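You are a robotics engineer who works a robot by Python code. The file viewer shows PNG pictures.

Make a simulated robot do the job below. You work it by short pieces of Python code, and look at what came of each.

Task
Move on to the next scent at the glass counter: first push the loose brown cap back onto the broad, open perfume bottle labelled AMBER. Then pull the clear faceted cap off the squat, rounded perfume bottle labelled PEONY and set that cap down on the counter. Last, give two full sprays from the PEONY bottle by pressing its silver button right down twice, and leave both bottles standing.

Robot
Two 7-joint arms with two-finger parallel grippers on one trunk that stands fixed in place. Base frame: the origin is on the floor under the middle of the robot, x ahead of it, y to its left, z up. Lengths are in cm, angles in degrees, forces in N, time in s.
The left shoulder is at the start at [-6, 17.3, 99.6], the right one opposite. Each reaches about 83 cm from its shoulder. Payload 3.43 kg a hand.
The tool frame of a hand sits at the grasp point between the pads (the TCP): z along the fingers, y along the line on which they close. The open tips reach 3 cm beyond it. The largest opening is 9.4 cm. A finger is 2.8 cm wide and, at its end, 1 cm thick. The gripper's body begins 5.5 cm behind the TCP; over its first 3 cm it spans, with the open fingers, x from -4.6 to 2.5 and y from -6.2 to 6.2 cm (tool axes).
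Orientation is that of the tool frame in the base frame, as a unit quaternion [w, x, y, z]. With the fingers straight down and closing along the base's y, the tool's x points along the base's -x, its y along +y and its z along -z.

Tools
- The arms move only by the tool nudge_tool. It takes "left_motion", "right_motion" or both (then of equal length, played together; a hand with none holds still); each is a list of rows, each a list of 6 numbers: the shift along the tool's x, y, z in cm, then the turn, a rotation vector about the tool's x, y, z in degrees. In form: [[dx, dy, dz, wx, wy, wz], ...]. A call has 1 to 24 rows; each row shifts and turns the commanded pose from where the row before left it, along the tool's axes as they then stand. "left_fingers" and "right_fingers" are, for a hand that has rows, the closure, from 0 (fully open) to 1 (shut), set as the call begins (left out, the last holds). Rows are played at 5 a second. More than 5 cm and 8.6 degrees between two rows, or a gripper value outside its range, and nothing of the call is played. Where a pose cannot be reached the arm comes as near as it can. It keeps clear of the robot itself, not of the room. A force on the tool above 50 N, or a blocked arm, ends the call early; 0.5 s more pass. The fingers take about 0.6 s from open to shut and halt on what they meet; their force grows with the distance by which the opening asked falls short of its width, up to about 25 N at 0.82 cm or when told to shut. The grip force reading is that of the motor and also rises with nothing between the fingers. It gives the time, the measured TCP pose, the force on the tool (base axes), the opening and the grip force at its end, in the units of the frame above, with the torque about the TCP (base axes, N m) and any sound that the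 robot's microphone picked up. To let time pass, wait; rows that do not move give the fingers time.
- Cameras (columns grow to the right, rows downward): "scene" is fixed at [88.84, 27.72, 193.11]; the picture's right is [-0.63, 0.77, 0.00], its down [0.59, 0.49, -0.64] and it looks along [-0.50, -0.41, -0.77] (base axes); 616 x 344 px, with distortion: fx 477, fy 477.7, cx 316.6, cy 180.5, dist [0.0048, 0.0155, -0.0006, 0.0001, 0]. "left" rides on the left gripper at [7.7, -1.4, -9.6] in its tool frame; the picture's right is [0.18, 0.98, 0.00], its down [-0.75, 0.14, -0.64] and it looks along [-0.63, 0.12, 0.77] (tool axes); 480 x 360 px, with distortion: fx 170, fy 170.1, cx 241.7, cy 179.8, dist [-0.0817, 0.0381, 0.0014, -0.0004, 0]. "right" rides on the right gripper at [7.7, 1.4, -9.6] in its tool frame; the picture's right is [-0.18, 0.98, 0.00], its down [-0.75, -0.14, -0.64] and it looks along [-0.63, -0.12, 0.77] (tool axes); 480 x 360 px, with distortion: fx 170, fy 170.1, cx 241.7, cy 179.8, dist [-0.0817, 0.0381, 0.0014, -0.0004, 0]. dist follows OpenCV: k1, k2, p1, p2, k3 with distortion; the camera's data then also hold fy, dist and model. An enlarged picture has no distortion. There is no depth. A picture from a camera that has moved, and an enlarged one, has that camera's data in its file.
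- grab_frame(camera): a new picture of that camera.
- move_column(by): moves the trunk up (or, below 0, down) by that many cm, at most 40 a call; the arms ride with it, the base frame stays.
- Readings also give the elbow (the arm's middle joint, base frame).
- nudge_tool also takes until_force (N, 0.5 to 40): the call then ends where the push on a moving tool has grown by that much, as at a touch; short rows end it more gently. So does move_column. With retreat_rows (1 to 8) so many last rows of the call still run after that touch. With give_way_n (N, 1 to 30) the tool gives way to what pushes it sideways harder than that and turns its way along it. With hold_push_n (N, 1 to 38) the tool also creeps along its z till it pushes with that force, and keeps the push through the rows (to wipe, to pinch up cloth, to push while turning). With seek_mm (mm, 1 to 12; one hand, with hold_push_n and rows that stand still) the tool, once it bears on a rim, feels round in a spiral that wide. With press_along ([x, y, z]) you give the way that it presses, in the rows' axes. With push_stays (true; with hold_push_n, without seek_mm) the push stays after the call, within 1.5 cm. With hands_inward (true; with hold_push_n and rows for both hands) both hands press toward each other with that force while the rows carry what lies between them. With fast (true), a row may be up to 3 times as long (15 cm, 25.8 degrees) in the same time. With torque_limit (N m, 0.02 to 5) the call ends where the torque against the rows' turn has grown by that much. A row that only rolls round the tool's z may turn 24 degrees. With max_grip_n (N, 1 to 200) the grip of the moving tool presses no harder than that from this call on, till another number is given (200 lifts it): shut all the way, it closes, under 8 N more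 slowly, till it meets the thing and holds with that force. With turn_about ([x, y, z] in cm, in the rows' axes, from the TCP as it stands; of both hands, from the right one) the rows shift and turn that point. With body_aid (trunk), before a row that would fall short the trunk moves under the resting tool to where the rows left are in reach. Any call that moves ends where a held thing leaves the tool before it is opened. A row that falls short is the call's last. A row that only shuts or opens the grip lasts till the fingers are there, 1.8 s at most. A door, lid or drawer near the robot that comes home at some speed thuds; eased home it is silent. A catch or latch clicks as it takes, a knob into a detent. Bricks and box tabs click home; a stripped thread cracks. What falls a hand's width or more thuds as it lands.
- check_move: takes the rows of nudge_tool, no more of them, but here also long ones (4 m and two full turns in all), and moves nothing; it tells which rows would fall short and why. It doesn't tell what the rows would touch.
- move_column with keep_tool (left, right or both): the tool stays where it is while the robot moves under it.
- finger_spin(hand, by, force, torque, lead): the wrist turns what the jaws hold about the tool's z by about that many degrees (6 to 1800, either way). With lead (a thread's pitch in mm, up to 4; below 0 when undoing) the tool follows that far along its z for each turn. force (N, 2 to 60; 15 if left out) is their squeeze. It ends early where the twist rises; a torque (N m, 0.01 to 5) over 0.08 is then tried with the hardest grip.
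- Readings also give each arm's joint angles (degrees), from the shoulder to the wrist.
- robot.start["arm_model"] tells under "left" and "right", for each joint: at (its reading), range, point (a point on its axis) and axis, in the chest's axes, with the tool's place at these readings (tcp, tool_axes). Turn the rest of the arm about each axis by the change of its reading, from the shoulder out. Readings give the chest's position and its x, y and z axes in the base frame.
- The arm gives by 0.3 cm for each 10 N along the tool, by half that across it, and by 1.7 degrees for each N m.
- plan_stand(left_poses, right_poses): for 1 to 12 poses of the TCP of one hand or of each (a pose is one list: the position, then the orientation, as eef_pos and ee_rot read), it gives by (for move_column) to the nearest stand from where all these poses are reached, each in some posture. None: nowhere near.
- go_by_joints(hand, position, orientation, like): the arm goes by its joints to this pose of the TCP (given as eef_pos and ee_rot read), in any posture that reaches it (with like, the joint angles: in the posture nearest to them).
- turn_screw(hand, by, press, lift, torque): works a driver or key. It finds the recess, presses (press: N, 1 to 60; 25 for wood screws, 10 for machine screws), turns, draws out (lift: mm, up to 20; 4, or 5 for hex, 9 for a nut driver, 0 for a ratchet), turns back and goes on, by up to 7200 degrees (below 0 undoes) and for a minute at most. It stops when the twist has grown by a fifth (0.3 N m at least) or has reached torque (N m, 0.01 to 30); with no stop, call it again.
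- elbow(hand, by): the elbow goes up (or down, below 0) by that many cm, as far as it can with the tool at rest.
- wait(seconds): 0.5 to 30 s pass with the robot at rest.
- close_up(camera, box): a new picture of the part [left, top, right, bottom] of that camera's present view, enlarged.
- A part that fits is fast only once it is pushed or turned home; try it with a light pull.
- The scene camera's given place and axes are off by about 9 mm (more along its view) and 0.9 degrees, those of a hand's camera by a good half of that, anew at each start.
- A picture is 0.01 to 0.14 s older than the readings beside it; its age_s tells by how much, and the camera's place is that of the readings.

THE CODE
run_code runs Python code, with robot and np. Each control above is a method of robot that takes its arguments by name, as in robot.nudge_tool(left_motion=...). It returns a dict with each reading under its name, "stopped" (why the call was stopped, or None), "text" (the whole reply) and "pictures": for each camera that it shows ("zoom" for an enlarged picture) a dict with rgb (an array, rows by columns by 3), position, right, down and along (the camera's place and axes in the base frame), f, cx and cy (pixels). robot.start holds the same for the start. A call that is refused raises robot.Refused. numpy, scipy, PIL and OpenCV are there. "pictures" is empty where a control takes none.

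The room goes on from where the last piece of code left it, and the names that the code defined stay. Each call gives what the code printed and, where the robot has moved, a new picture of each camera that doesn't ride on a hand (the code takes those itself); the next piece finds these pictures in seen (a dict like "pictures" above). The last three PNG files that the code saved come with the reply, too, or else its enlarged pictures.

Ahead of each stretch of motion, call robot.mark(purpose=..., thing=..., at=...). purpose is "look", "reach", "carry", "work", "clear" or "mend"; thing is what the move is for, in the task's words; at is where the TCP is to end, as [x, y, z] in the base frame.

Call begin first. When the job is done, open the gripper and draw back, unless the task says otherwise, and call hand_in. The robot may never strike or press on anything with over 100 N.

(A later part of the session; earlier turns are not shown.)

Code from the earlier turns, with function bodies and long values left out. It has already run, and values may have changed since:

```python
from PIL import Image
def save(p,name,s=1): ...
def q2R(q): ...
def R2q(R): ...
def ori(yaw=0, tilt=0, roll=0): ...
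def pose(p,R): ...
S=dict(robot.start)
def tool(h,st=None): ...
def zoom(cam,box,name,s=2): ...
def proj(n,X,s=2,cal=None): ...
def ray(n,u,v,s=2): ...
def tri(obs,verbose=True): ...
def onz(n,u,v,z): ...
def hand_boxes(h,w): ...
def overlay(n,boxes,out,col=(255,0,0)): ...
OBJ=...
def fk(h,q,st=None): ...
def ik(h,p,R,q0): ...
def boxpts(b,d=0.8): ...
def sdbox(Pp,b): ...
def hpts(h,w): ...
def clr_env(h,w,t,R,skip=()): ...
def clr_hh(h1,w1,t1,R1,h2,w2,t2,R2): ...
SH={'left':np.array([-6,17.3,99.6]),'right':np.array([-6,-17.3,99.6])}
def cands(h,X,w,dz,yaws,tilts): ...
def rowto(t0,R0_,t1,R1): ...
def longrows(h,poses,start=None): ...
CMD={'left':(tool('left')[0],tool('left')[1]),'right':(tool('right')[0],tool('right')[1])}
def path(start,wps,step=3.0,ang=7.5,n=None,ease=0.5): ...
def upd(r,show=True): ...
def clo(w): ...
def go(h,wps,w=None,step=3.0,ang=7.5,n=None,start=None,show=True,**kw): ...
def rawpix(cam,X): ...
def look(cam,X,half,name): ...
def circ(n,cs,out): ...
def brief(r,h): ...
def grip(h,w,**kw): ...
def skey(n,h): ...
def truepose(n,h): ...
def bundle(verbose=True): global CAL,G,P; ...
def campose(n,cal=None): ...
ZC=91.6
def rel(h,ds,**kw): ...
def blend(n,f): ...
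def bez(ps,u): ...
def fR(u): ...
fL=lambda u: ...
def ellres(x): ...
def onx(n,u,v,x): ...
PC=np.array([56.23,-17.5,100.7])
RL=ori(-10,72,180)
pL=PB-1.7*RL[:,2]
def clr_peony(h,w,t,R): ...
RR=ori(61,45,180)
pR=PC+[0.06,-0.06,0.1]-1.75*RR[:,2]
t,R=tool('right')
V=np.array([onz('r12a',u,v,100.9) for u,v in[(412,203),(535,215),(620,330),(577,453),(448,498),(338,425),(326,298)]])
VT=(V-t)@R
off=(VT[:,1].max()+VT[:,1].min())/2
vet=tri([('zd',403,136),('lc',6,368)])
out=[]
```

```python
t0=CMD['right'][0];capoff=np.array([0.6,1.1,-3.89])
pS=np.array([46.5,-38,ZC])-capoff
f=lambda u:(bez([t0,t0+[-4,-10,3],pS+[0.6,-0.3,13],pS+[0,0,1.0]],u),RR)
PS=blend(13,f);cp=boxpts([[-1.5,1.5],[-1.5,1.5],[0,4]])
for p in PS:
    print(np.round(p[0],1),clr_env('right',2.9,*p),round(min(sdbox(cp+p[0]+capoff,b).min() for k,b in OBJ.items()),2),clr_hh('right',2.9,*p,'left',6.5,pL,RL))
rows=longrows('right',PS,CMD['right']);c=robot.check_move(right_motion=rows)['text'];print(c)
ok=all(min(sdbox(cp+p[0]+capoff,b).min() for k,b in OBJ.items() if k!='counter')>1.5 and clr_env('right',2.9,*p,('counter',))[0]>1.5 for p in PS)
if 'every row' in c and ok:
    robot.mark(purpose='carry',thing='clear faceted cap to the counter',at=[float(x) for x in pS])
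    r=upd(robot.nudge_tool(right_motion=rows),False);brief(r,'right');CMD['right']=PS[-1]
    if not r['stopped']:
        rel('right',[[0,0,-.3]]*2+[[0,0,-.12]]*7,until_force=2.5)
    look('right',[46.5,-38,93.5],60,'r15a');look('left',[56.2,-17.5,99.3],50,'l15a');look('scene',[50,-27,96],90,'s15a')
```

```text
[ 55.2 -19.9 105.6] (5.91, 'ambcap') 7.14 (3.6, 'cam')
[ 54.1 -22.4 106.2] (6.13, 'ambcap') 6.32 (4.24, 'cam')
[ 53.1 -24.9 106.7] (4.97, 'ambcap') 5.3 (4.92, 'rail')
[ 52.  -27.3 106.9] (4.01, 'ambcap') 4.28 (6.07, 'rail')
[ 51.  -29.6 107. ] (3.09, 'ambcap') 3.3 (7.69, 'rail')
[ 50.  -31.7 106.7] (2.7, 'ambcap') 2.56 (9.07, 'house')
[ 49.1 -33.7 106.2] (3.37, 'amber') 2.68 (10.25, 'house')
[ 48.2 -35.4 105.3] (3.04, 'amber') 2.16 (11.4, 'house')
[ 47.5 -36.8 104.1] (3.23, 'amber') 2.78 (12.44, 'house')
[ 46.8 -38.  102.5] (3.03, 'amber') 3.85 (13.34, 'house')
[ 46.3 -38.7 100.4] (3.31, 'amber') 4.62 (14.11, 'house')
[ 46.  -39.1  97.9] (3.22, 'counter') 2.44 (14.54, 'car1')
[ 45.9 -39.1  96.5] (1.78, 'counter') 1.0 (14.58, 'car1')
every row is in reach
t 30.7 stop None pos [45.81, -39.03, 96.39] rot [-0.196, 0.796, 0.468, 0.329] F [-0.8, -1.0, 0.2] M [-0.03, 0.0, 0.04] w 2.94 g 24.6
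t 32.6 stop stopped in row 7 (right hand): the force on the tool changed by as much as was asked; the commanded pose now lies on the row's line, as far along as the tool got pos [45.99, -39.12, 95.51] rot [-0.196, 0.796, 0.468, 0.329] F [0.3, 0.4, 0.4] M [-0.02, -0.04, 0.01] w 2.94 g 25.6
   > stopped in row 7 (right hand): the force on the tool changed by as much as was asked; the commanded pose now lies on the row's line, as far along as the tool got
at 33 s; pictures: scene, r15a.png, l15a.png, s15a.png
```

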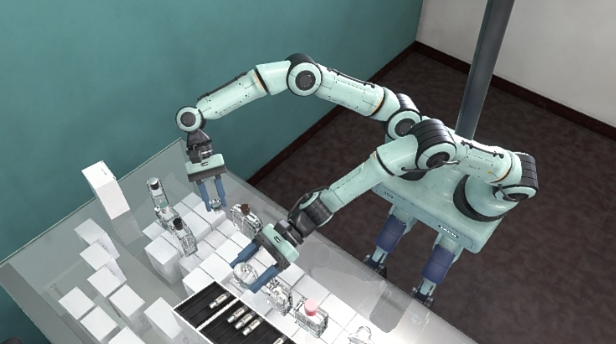

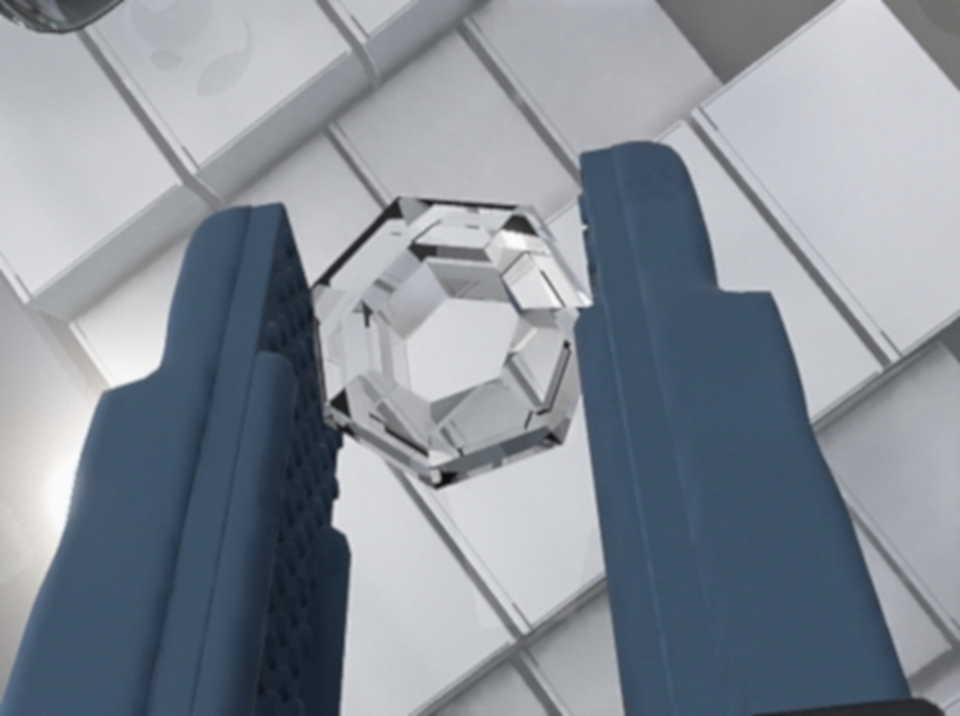

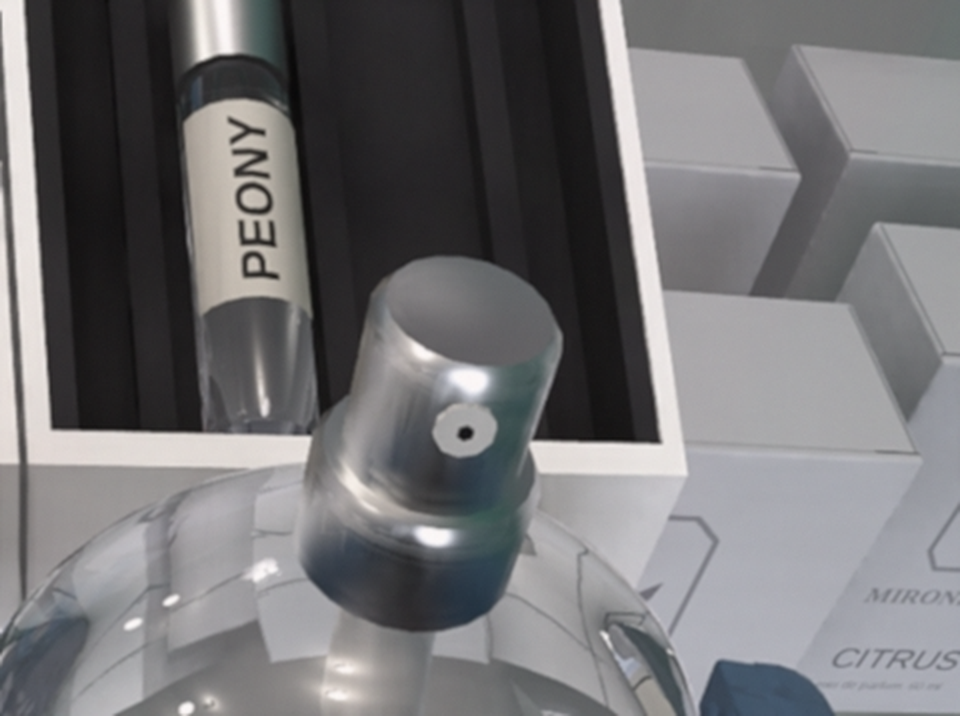

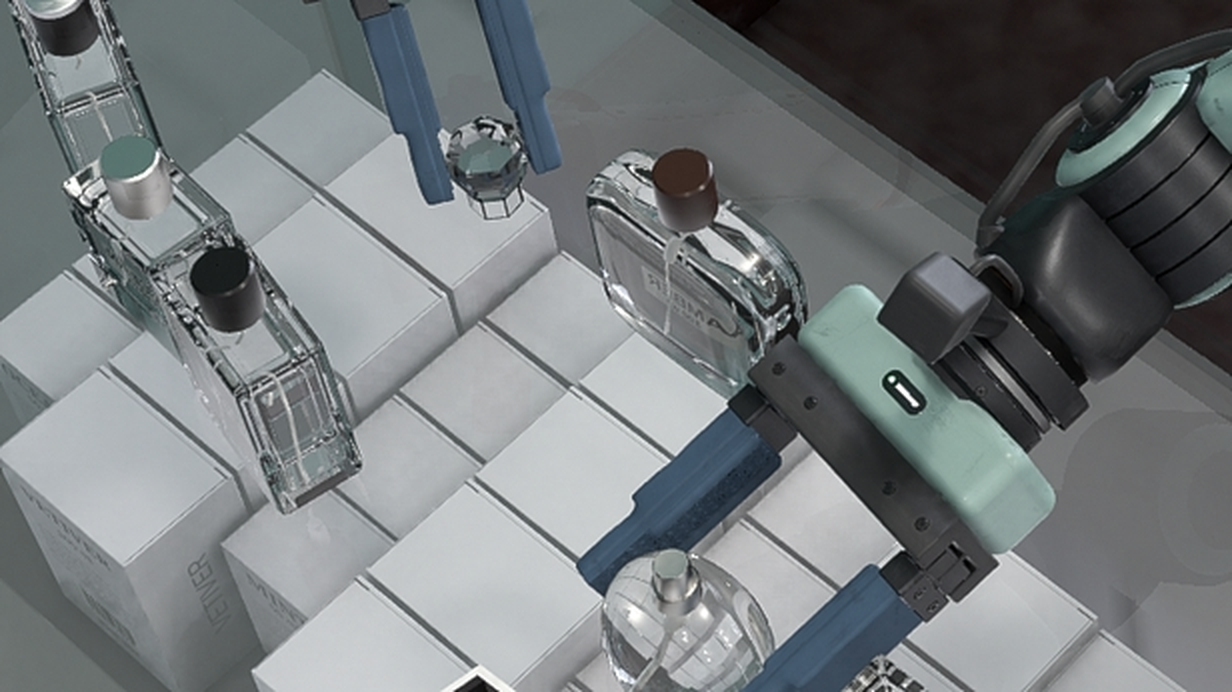

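```python
robot.mark(purpose='clear',thing='clear faceted cap on the counter',at=[float(x) for x in tool('right')[0]])
grip('right',4.6)
look('scene',[56.2,-17.5,99],45,'s16a');look('scene',[46.5,-35,95],50,'s16b')
print(tri([('l15a',470,311),('s15a',670,564)]))
print(onx('l15a',470,311,56.23),onx('l15a',420,632,56.23-.78))
```

```text
t 33.2 stop None pos [45.93, -39.25, 95.44] rot [-0.195, 0.796, 0.468, 0.329] F [-1.2, -0.2, 0.4] M [-0.01, -0.01, 0.04] w 4.54 g 0.1
[ 56.25 -17.47  99.92] [0.06, 0.06]
[ 56.24912478 -17.4659614   99.91874179]
[ 56.23       -17.40756903  99.90734052] [ 55.45       -17.40935631  97.9791086 ]
at 33 s; pictures: scene, s16a.png, s16b.png
```

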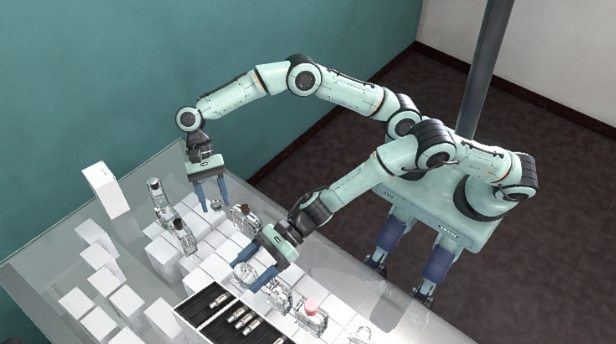

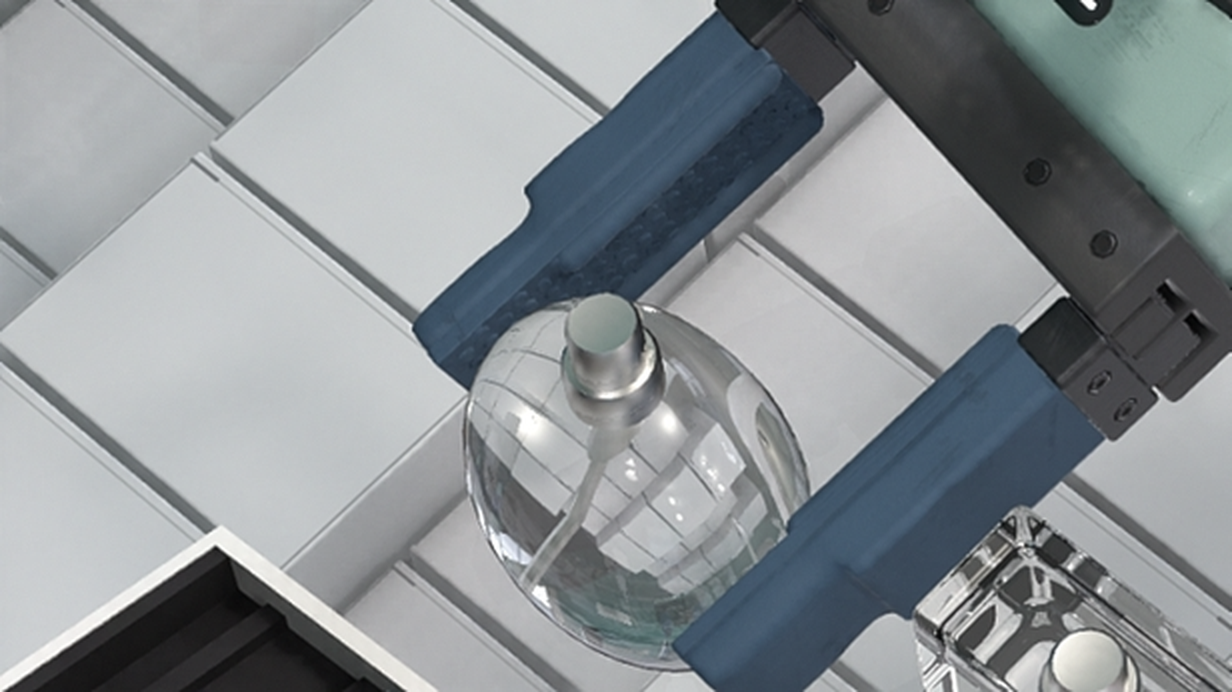

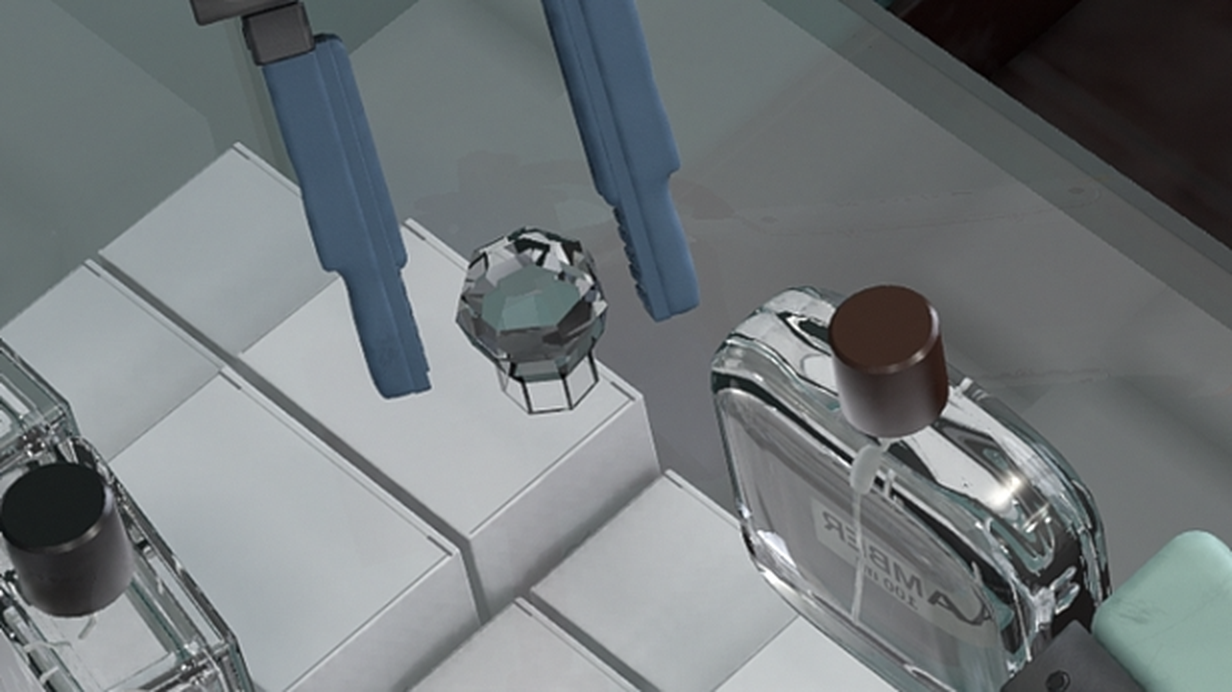

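```python
BT=np.array([56.24,-17.47,99.92]);EDGE=np.array([-1.3,0,2.97])
for yt in((61,45),(60,40),(58,37)):
    R_=ori(*yt,180);p=BT-R_@EDGE
    print(yt,np.round(p,2),clr_hh('right',0,p-[0,0,1],R_,'left',6.5,pL,RL),np.linalg.norm(p-20.5*R_[:,2]-SH['right']))
RP=ori(60,40,180);pP=BT-RP@EDGE
t0=np.array([45.93,-39.15,95.48]);CMD['right']=(t0,RR)
t1=t0+[0,-.3,5.5]
f=lambda u:(bez([t1,t1+[0.6,0.3,7],pP+[-4,-10,5],pP+[0,0,1.0]],u),ori(61-u,45-5*u,180))
PS=blend(11,f)
for p in PS: print(np.round(p[0],1),clr_env('right',2.9,*p),clr_hh('right',0,*p,'left',6.5,pL,RL))
c=robot.check_move(right_motion=longrows('right',[(t1,RR)]+PS+[(pP-[0,0,1.4],RP)],CMD['right']))['text'];print(c)
if 'every row' in c and all(clr_env('right',2.9,*p)[0]>1.5 for p in PS):
    robot.mark(purpose='clear',thing='clear faceted cap on the counter',at=[float(x) for x in t1])
    brief(go('right',[(t1,RR)],step=2.8,show=False),'right')
    robot.mark(purpose='reach',thing='silver button of the PEONY bottle',at=[float(x) for x in pP+[0,0,1]])
    r=upd(robot.nudge_tool(right_motion=longrows('right',PS,CMD['right']),right_fingers=1.0),False);brief(r,'right');CMD['right']=PS[-1];print(PS[-1][0])
    look('right',BT,60,'r17a');look('left',[56.2,-17.5,99.8],60,'l17a');look('scene',[56.2,-17.5,101],45,'s17a')
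```

```text
(61, 45) [ 55.67 -18.5  102.94] (1.81, 'cam') 59.129392189990234
(60, 40) [ 55.78 -18.26 103.03] (1.57, 'cam') 59.71336216228028
(58, 37) [ 55.84 -18.11 103.07] (1.45, 'cam') 59.82905548216168
[ 46.1 -39.3 102. ] (4.08, 'amber') (15.34, 'house')
[ 46.5 -38.6 103.7] (4.28, 'amber') (14.82, 'house')
[ 47.2 -37.4 105. ] (4.24, 'amber') (13.9, 'house')
[ 48.  -35.7 105.9] (3.73, 'amber') (12.65, 'house')
[ 49.  -33.7 106.5] (3.62, 'amber') (11.08, 'rail')
[ 50.2 -31.3 106.7] (2.53, 'ambcap') (9.36, 'rail')
[ 51.4 -28.6 106.6] (3.13, 'ambcap') (7.53, 'rail')
[ 52.6 -25.7 106.2] (4.15, 'ambcap') (5.7, 'rail')
[ 53.9 -22.8 105.5] (5.64, 'amber') (5.04, 'rail')
[ 55.2 -19.8 104.6] (5.6, 'ambcap') (3.76, 'cam')
[ 55.8 -18.3 104. ] (5.03, 'lily') (2.43, 'cam')
every row is in reach
t 34.2 stop None pos [45.88, -39.49, 101.03] rot [-0.195, 0.796, 0.468, 0.329] F [0.0, 0.0, 0.1] M [0.0, -0.03, -0.04] w 4.54 g 0.0
t 37.0 stop None pos [55.68, -18.15, 103.83] rot [-0.17, 0.813, 0.47, 0.298] F [0.5, -0.3, 0.0] M [0.01, -0.01, -0.01] w 0.01 g 19.8
[ 55.78338929 -18.26087295 104.03077589]
at 37 s; pictures: scene, r17a.png, l17a.png, s17a.png
```

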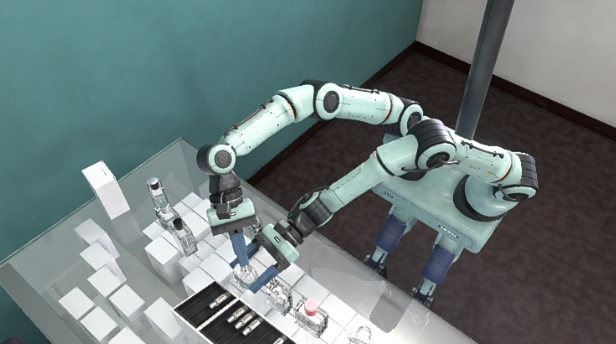

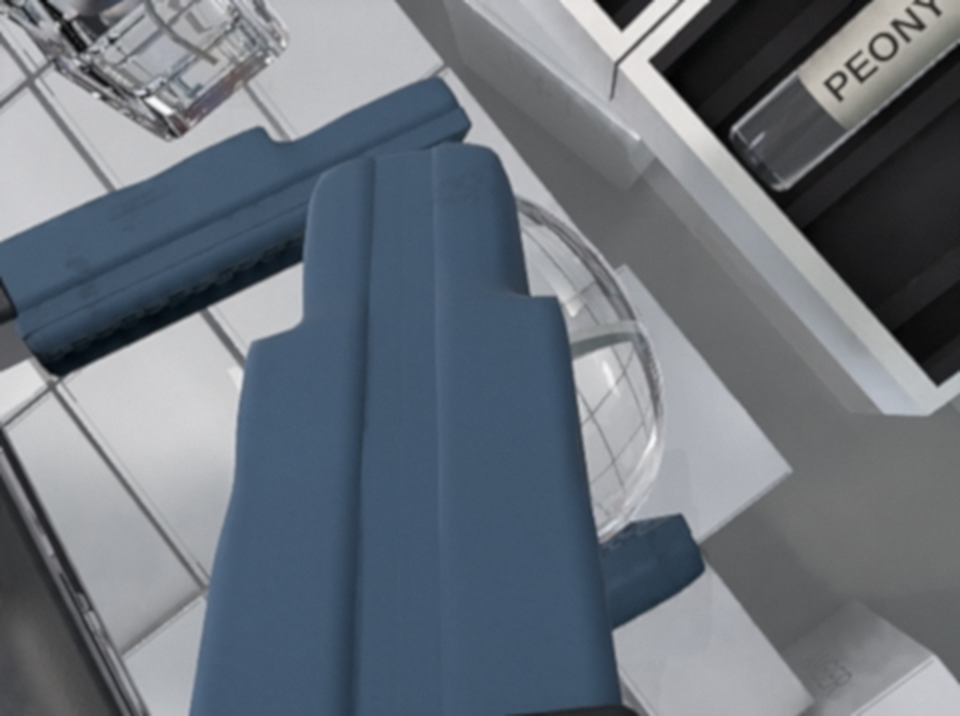

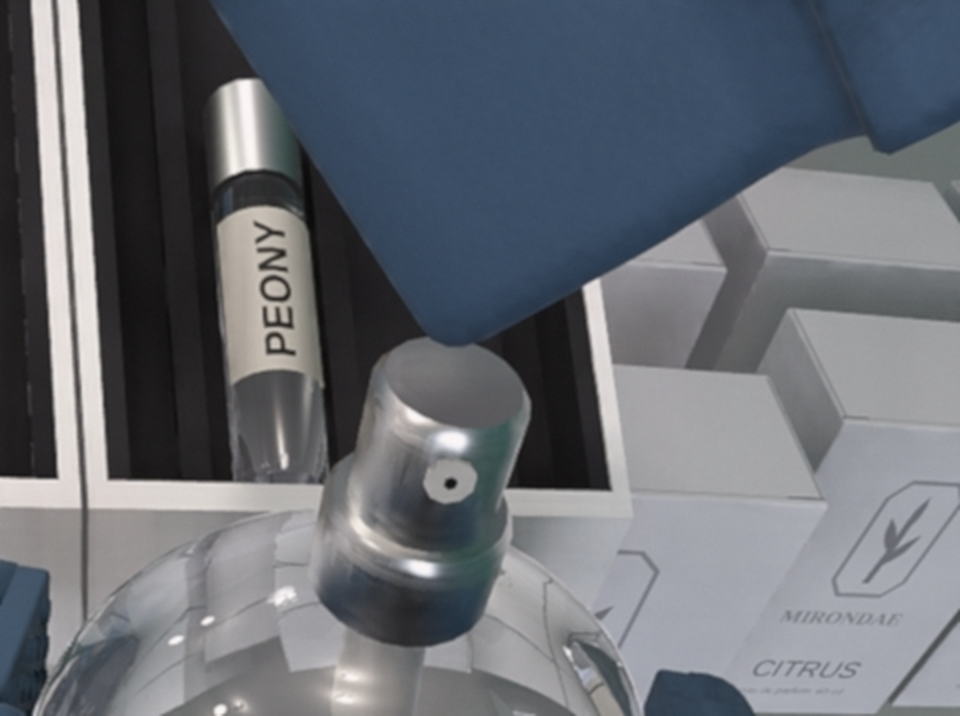

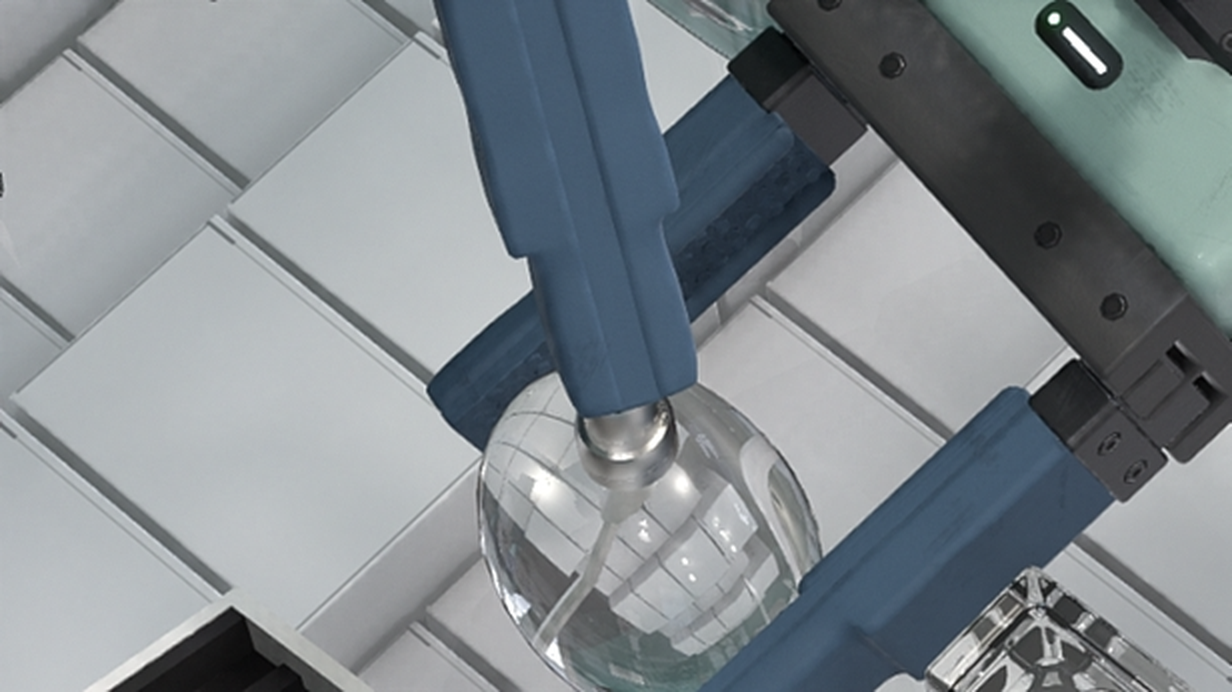

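```python
t,R=tool('right')
print('edge by reading',t+R@EDGE)
bx=[[-1.31,1.31],[-1,1],[0.3,2.98]]
overlay('l17a',[(t,R,bx),(t,R,[[-1.31,1.31],[0,0],[0.3,2.98]])],'o1.png');overlay('s17a',[(t,R,bx),(t,R,[[-1.31,1.31],[0,0],[0.3,2.98]])],'o2.png')
print(tri([('l17a',453,383),('s16a',602,323)]))
print(tri([('r17a',616,64),('l17a',84,509)]),P['trayj'], onz('r17a',616,64,P['trayj'][2]), onz('r17a',649,61,P['trayk'][2]),P['trayk'])
```

```text
edge by reading [ 56.15048796 -17.35850823 100.7214502 ]
[ 56.23 -17.45  99.91] [0.06, 0.06]
[ 56.23490165 -17.44511004  99.90757612]
[ 60.8  -14.86  94.47] [0.04, 0.04]
[ 60.80209583 -14.85766698  94.46863951] [ 60.7564233  -14.99175185  94.64566163] [ 60.77917536 -14.85033495  94.64566163] [ 61.1910309  -15.14919847  94.69501046] [ 61.14306895 -15.29865066  94.69501046]
at 37 s; pictures: o1.png, o2.png
```

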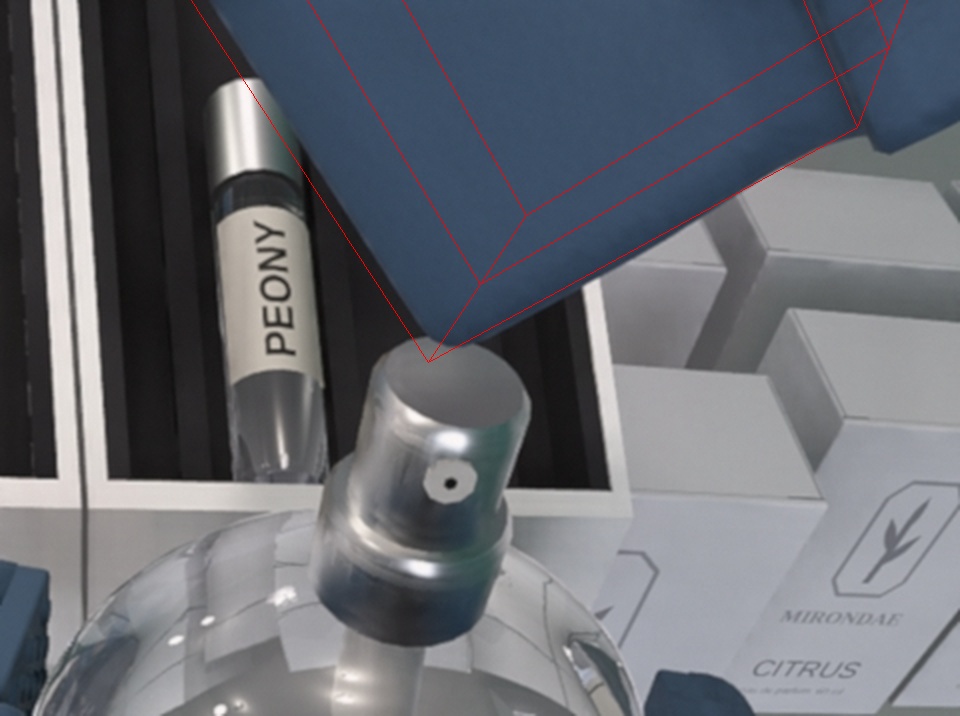

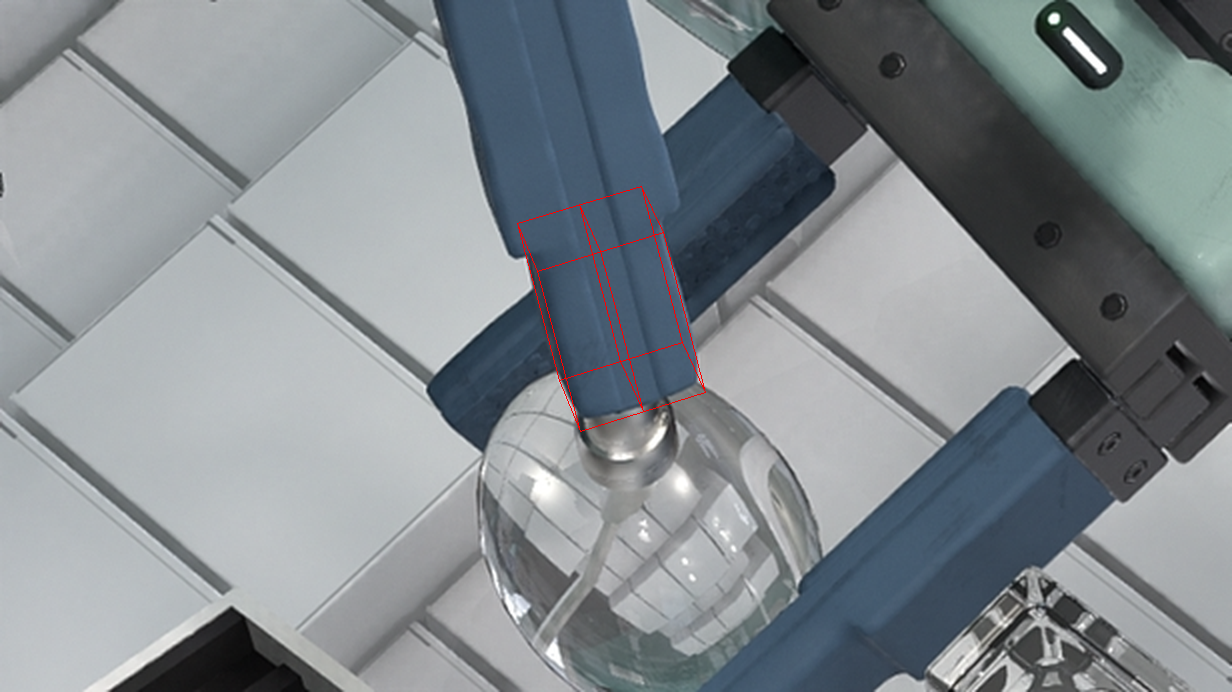

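```python
hd=np.array([.5,.866,0])
robot.mark(purpose='work',thing='press the silver button of the PEONY bottle (first spray)',at=[float(x) for x in pP-[0,0,.6]])
dn=hd*0.05+[0,0,-.3]
rel('right',[[.1,.05,-.45],[0,0,-.45]]+[dn]*4);print(S['left_contact_force'],S['left_gripper_width'])
look('left',[56.2,-17.5,99.8],60,'l18a');look('scene',[53,-17.5,101],60,'s18a')
```

```text
t 38.5 stop None pos [55.96, -18.09, 102.61] rot [-0.169, 0.812, 0.469, 0.303] F [-0.2, -1.2, 10.6] M [0.04, -0.01, 0.0] w 0.01 g 18.8
   > heard: click
[1.3, -0.1, -0.1] 6.53
at 39 s; pictures: scene, l18a.png, s18a.png
```

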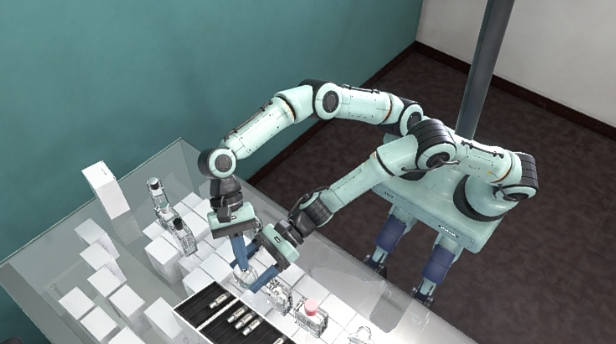

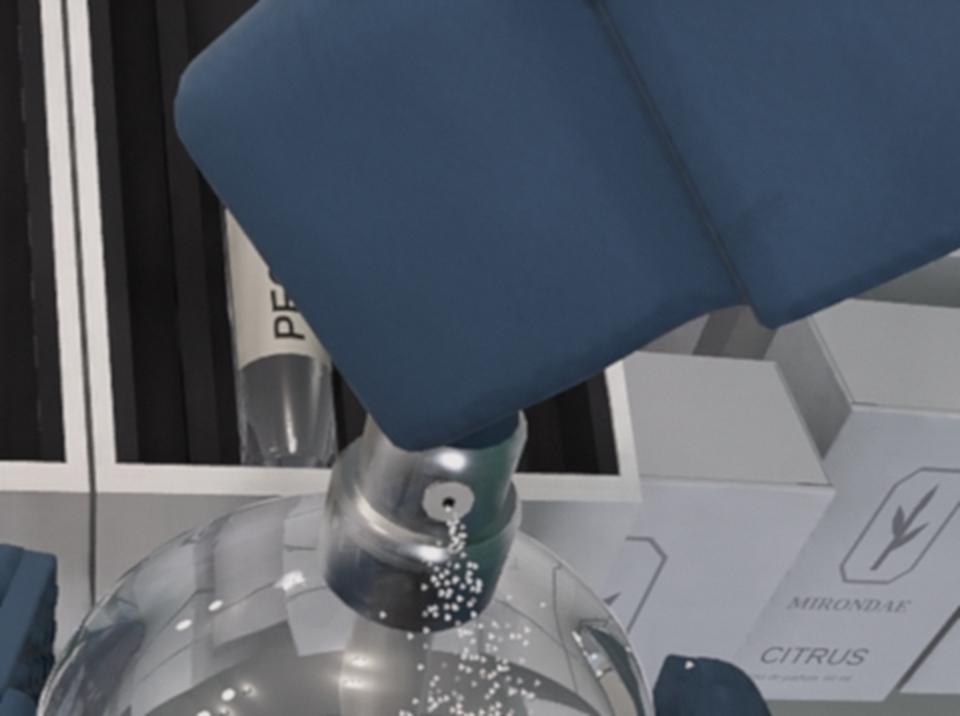

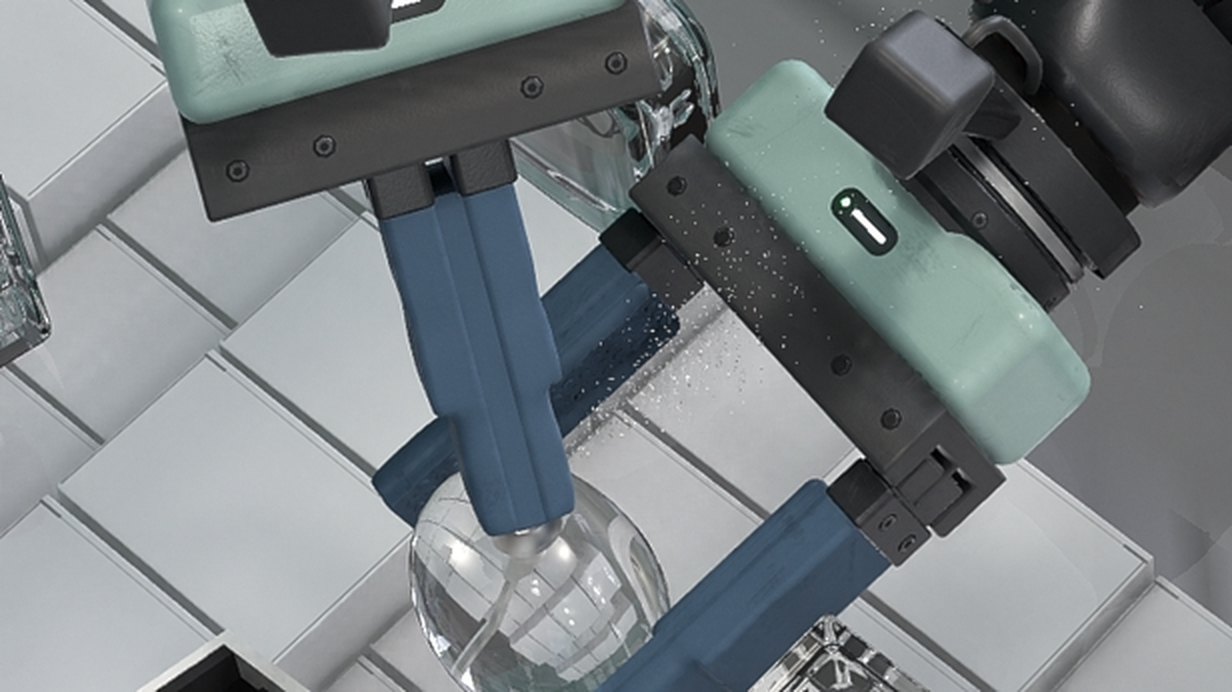

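```python
rel('right',[[0,0,-.2]]*2);print(S['left_contact_force'],S['left_gripper_width'])
look('left',[56.2,-17.5,99.8],60,'l19a')
```

```text
t 39.2 stop None pos [55.93, -18.13, 102.59] rot [-0.171, 0.812, 0.469, 0.303] F [-3.0, -0.3, 15.6] M [0.08, 0.01, 0.04] w 0.01 g 19.8
[2.8, 0.6, 0.7] 6.53
at 39 s; pictures: scene, l19a.png
```

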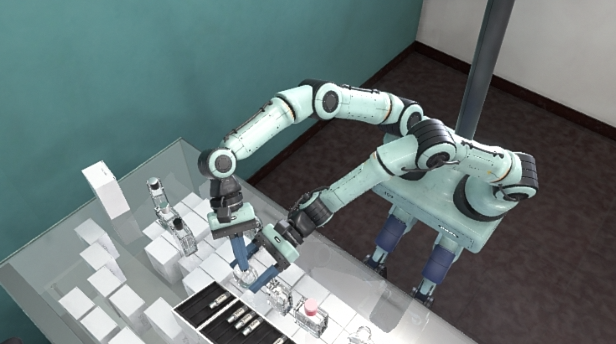

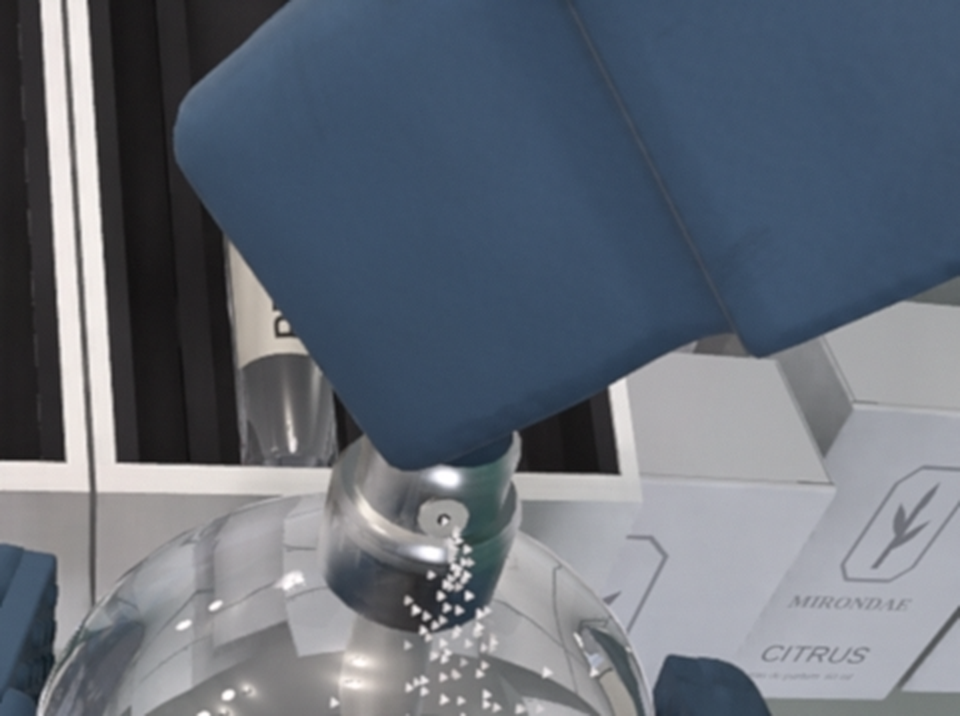

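```python
rel('right',[[-.04,0,-.2]]*2);print(S['left_contact_force'],S['left_gripper_width'])
look('left',[56.2,-17.5,99.8],60,'l20a')
```

```text
t 39.7 stop None pos [55.91, -18.09, 102.46] rot [-0.168, 0.811, 0.468, 0.307] F [-0.4, -1.0, 17.5] M [0.09, -0.1, 0.04] w 0.01 g 19.4
[1.9, -0.5, 0.2] 6.53
at 40 s; pictures: scene, l20a.png
```

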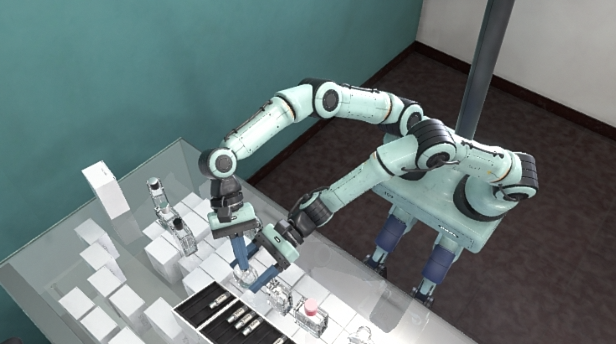

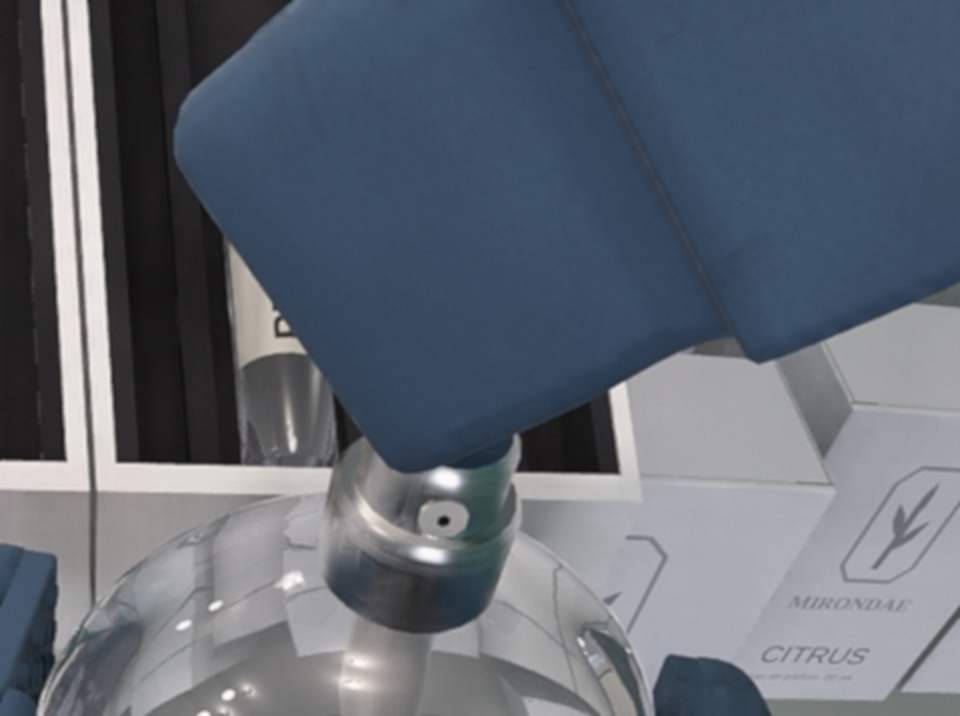

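```python
brief(upd(robot.wait(seconds=0.5),False),'right')
look('left',[56.2,-17.5,99.8],60,'l21a')
def nozzle(n,u,v):
    im=np.asarray(Image.open(n+'.png').convert('L')).astype(float)[v-10:v+11,u-10:u+11];w=np.clip(70-im,0,None);yy,xx=np.mgrid[-10:11,-10:11]
    return u+(w*xx).sum()/w.sum(),v+(w*yy).sum()/w.sum()
for n,u,v in(('l17a',450,483),('l18a',448,502),('l19a',443,519),('l20a',443,521),('l21a',443,521)):
    uv=nozzle(n,u,v);print(n,np.round(uv,1),np.round(onx(n,*uv,55.66),3))
```

```text
t 40.2 stop None pos [55.91, -18.09, 102.46] rot [-0.168, 0.811, 0.469, 0.307] F [-0.4, -2.3, 18.5] M [0.08, -0.07, 0.0] w 0.01 g 19.1
l17a [450.3 483.2] [ 55.66  -17.377  99.467]
l18a [448.5 501.7] [ 55.66  -17.371  99.125]
l19a [439.  519.9] [ 55.66  -17.335  98.966]
l20a [443.3 520.6] [ 55.66  -17.379  98.93 ]
l21a [443.3 520.8] [ 55.66  -17.378  98.932]
at 40 s; pictures: scene, l21a.png
```

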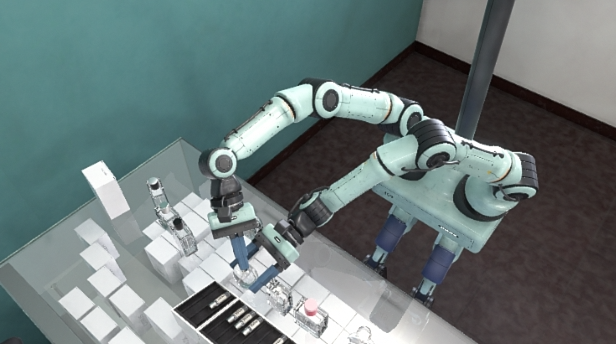

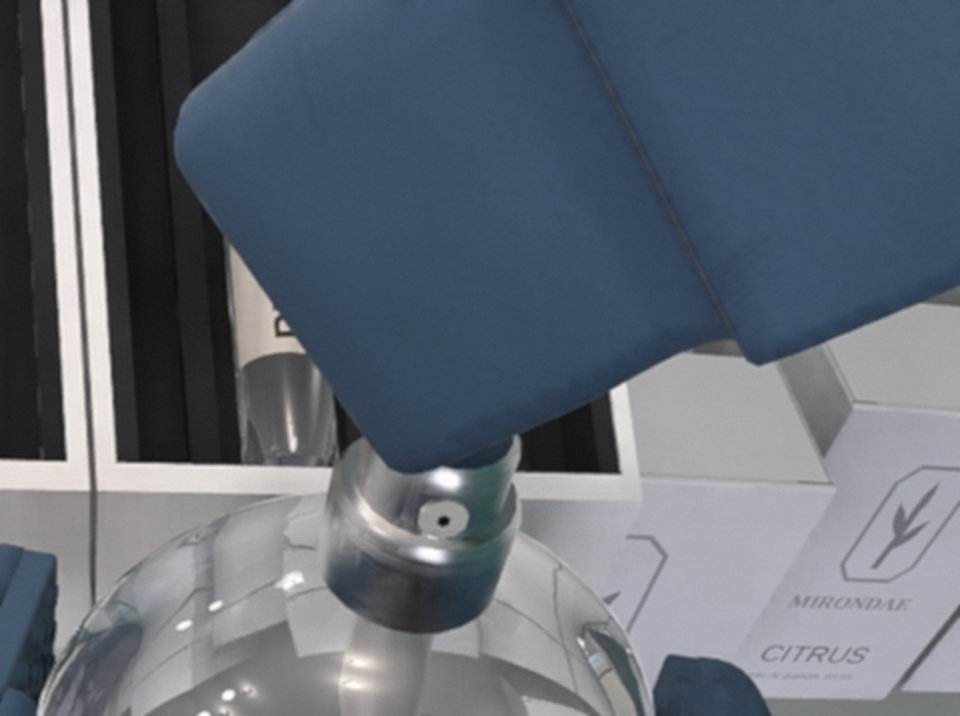

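```python
robot.mark(purpose='work',thing='let the silver button of the PEONY bottle come back up',at=[float(x) for x in pP+[0,0,.3]])
up=-hd*0.04+[0.02,0,.55]
rel('right',[up]*4);print(CMD['right'][0])
look('left',[56.2,-17.5,99.8],60,'l22a')
```

```text
t 41.5 stop None pos [55.92, -18.32, 103.46] rot [-0.17, 0.813, 0.47, 0.298] F [-0.3, -0.5, 0.0] M [-0.02, 0.0, 0.0] w 0.01 g 18.2
[ 55.90338929 -18.17623295 103.33077589]
at 42 s; pictures: scene, l22a.png
```

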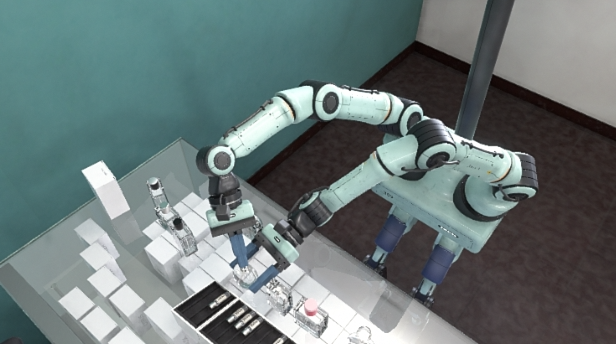

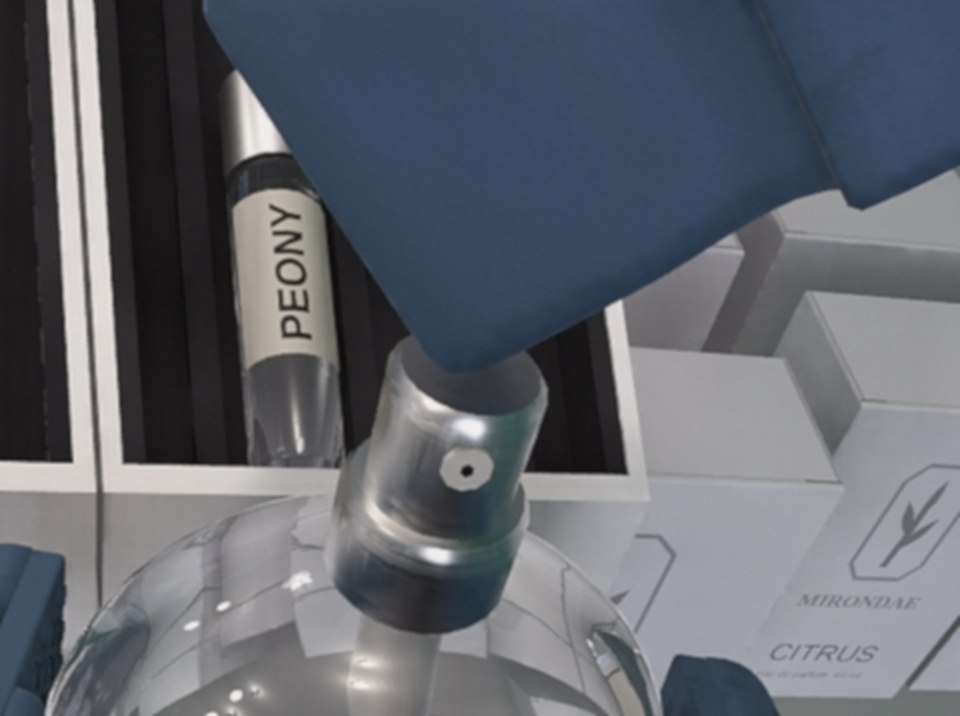

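```python
robot.mark(purpose='work',thing='press the silver button of the PEONY bottle (second spray)',at=[float(x) for x in pP-[0,0,.55]])
dn=hd*0.035+[-.016,0.01,-.44]
rel('right',[dn]*5);print(S['left_contact_force'],S['left_gripper_width'])
look('left',[56.2,-17.5,99.8],60,'l23a')
```

```text
t 42.8 stop None pos [55.9, -18.32, 102.46] rot [-0.168, 0.811, 0.469, 0.306] F [0.9, -3.1, 19.8] M [0.04, -0.13, 0.02] w 0.01 g 19.7
   > heard: click
[1.4, 0.6, 0.1] 6.53
at 43 s; pictures: scene, l23a.png
```

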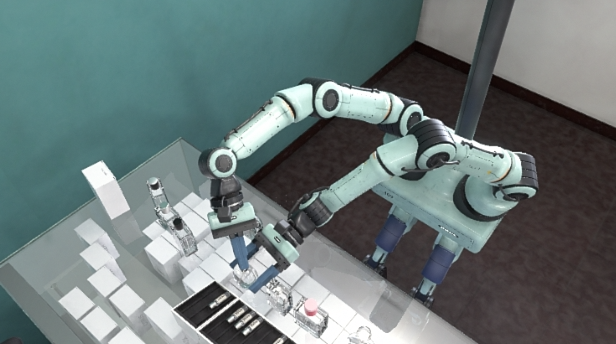

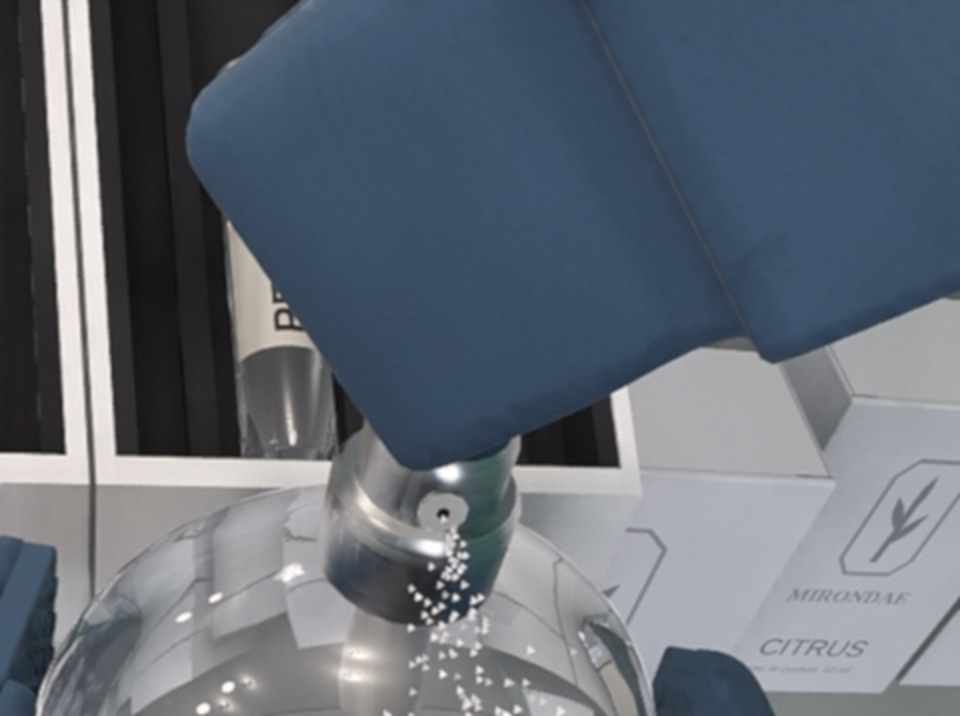

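```python
t0=CMD['right'][0];tE=np.array([50.5,-27,112.5])
wps=[(t0+[-.05,-.15,3.0],RP),(t0+[-1.2,-2.2,7],RP),(tE,RP)]
print([(clr_env('right',0,*p)[0],clr_hh('right',0,*p,'left',6.5,pL,RL)[0]) for p in path(CMD['right'],wps,2.4)])
robot.mark(purpose='clear',thing='silver button of the PEONY bottle',at=[float(x) for x in tE])
brief(go('right',wps,step=2.4,show=False),'right');print(S['left_contact_force'])
tEL=np.array([43,-11,107.])
robot.mark(purpose='clear',thing='PEONY bottle',at=[float(x) for x in tEL])
grip('left',7.8)
look('left',[56.3,-17,96],110,'l24a');look('scene',[53,-19,97],75,'s24a')
wpsL=[(pL-3.6*RL[:,2]+[0,.1,.3],RL),(np.array([47.5,-14.8,100]),RL),(tEL,RL)]
for p in path(CMD['left'],wpsL,2.0): print(np.round(p[0],1),clr_env('left',7.8,*p),clr_peony('left',7.8,*p),clr_hh('right',9.4,tE,RP,'left',7.8,*p))
print(robot.check_move(left_motion=longrows('left',path(CMD['left'],wpsL,2.0),CMD['left']))['text'])
```

```text
[(4.64, 1.58), (5.97, 2.75), (7.77, 4.78), (9.16, 4.93), (9.19, 5.28), (8.6, 5.99), (8.11, 7.42), (8.01, 8.35)]
t 44.8 stop None pos [50.52, -27.07, 112.75] rot [-0.171, 0.813, 0.47, 0.299] F [-0.1, -0.1, -0.9] M [-0.01, -0.01, 0.01] w 0.01 g 19.8
[0.3, -0.4, 0.6]
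t 45.3 stop None pos [54.72, -17.17, 95.35] rot [0.05, 0.805, -0.071, 0.587] F [0.5, 0.7, 0.0] M [-0.05, 0.0, 0.0] w 7.85 g 0.1
[ 53.8 -17.1  95.6] (0.83, 'amber') 0.62 (6.11, 'cam')
[ 52.1 -16.7  96.3] (0.87, 'amber') 0.92 (6.09, 'cam')
[ 50.6 -16.3  97.1] (1.03, 'amber') 2.08 (6.36, 'cam')
[ 49.2 -15.7  98.2] (1.14, 'lily') 3.67 (7.13, 'cam')
[ 48.  -15.1  99.4] (1.81, 'amber') 5.2 (7.97, 'rail')
[ 46.9 -14.4 100.7] (2.55, 'amber') 6.7 (7.78, 'fin1')
[ 45.9 -13.7 102. ] (3.31, 'amber') 8.2 (7.29, 'fin1')
[ 45.  -13.  103.3] (4.27, 'amber') 9.73 (6.9, 'fin1')
[ 44.1 -12.2 104.7] (5.57, 'amber') 11.25 (6.84, 'fin1')
[ 43.3 -11.4 106.2] (7.07, 'amber') 12.74 (6.65, 'tip1')
[ 43. -11. 107.] (7.88, 'amber') 13.48 (6.56, 'tip1')
every row is in reach
at 45 s; pictures: scene, l24a.png, s24a.png
```

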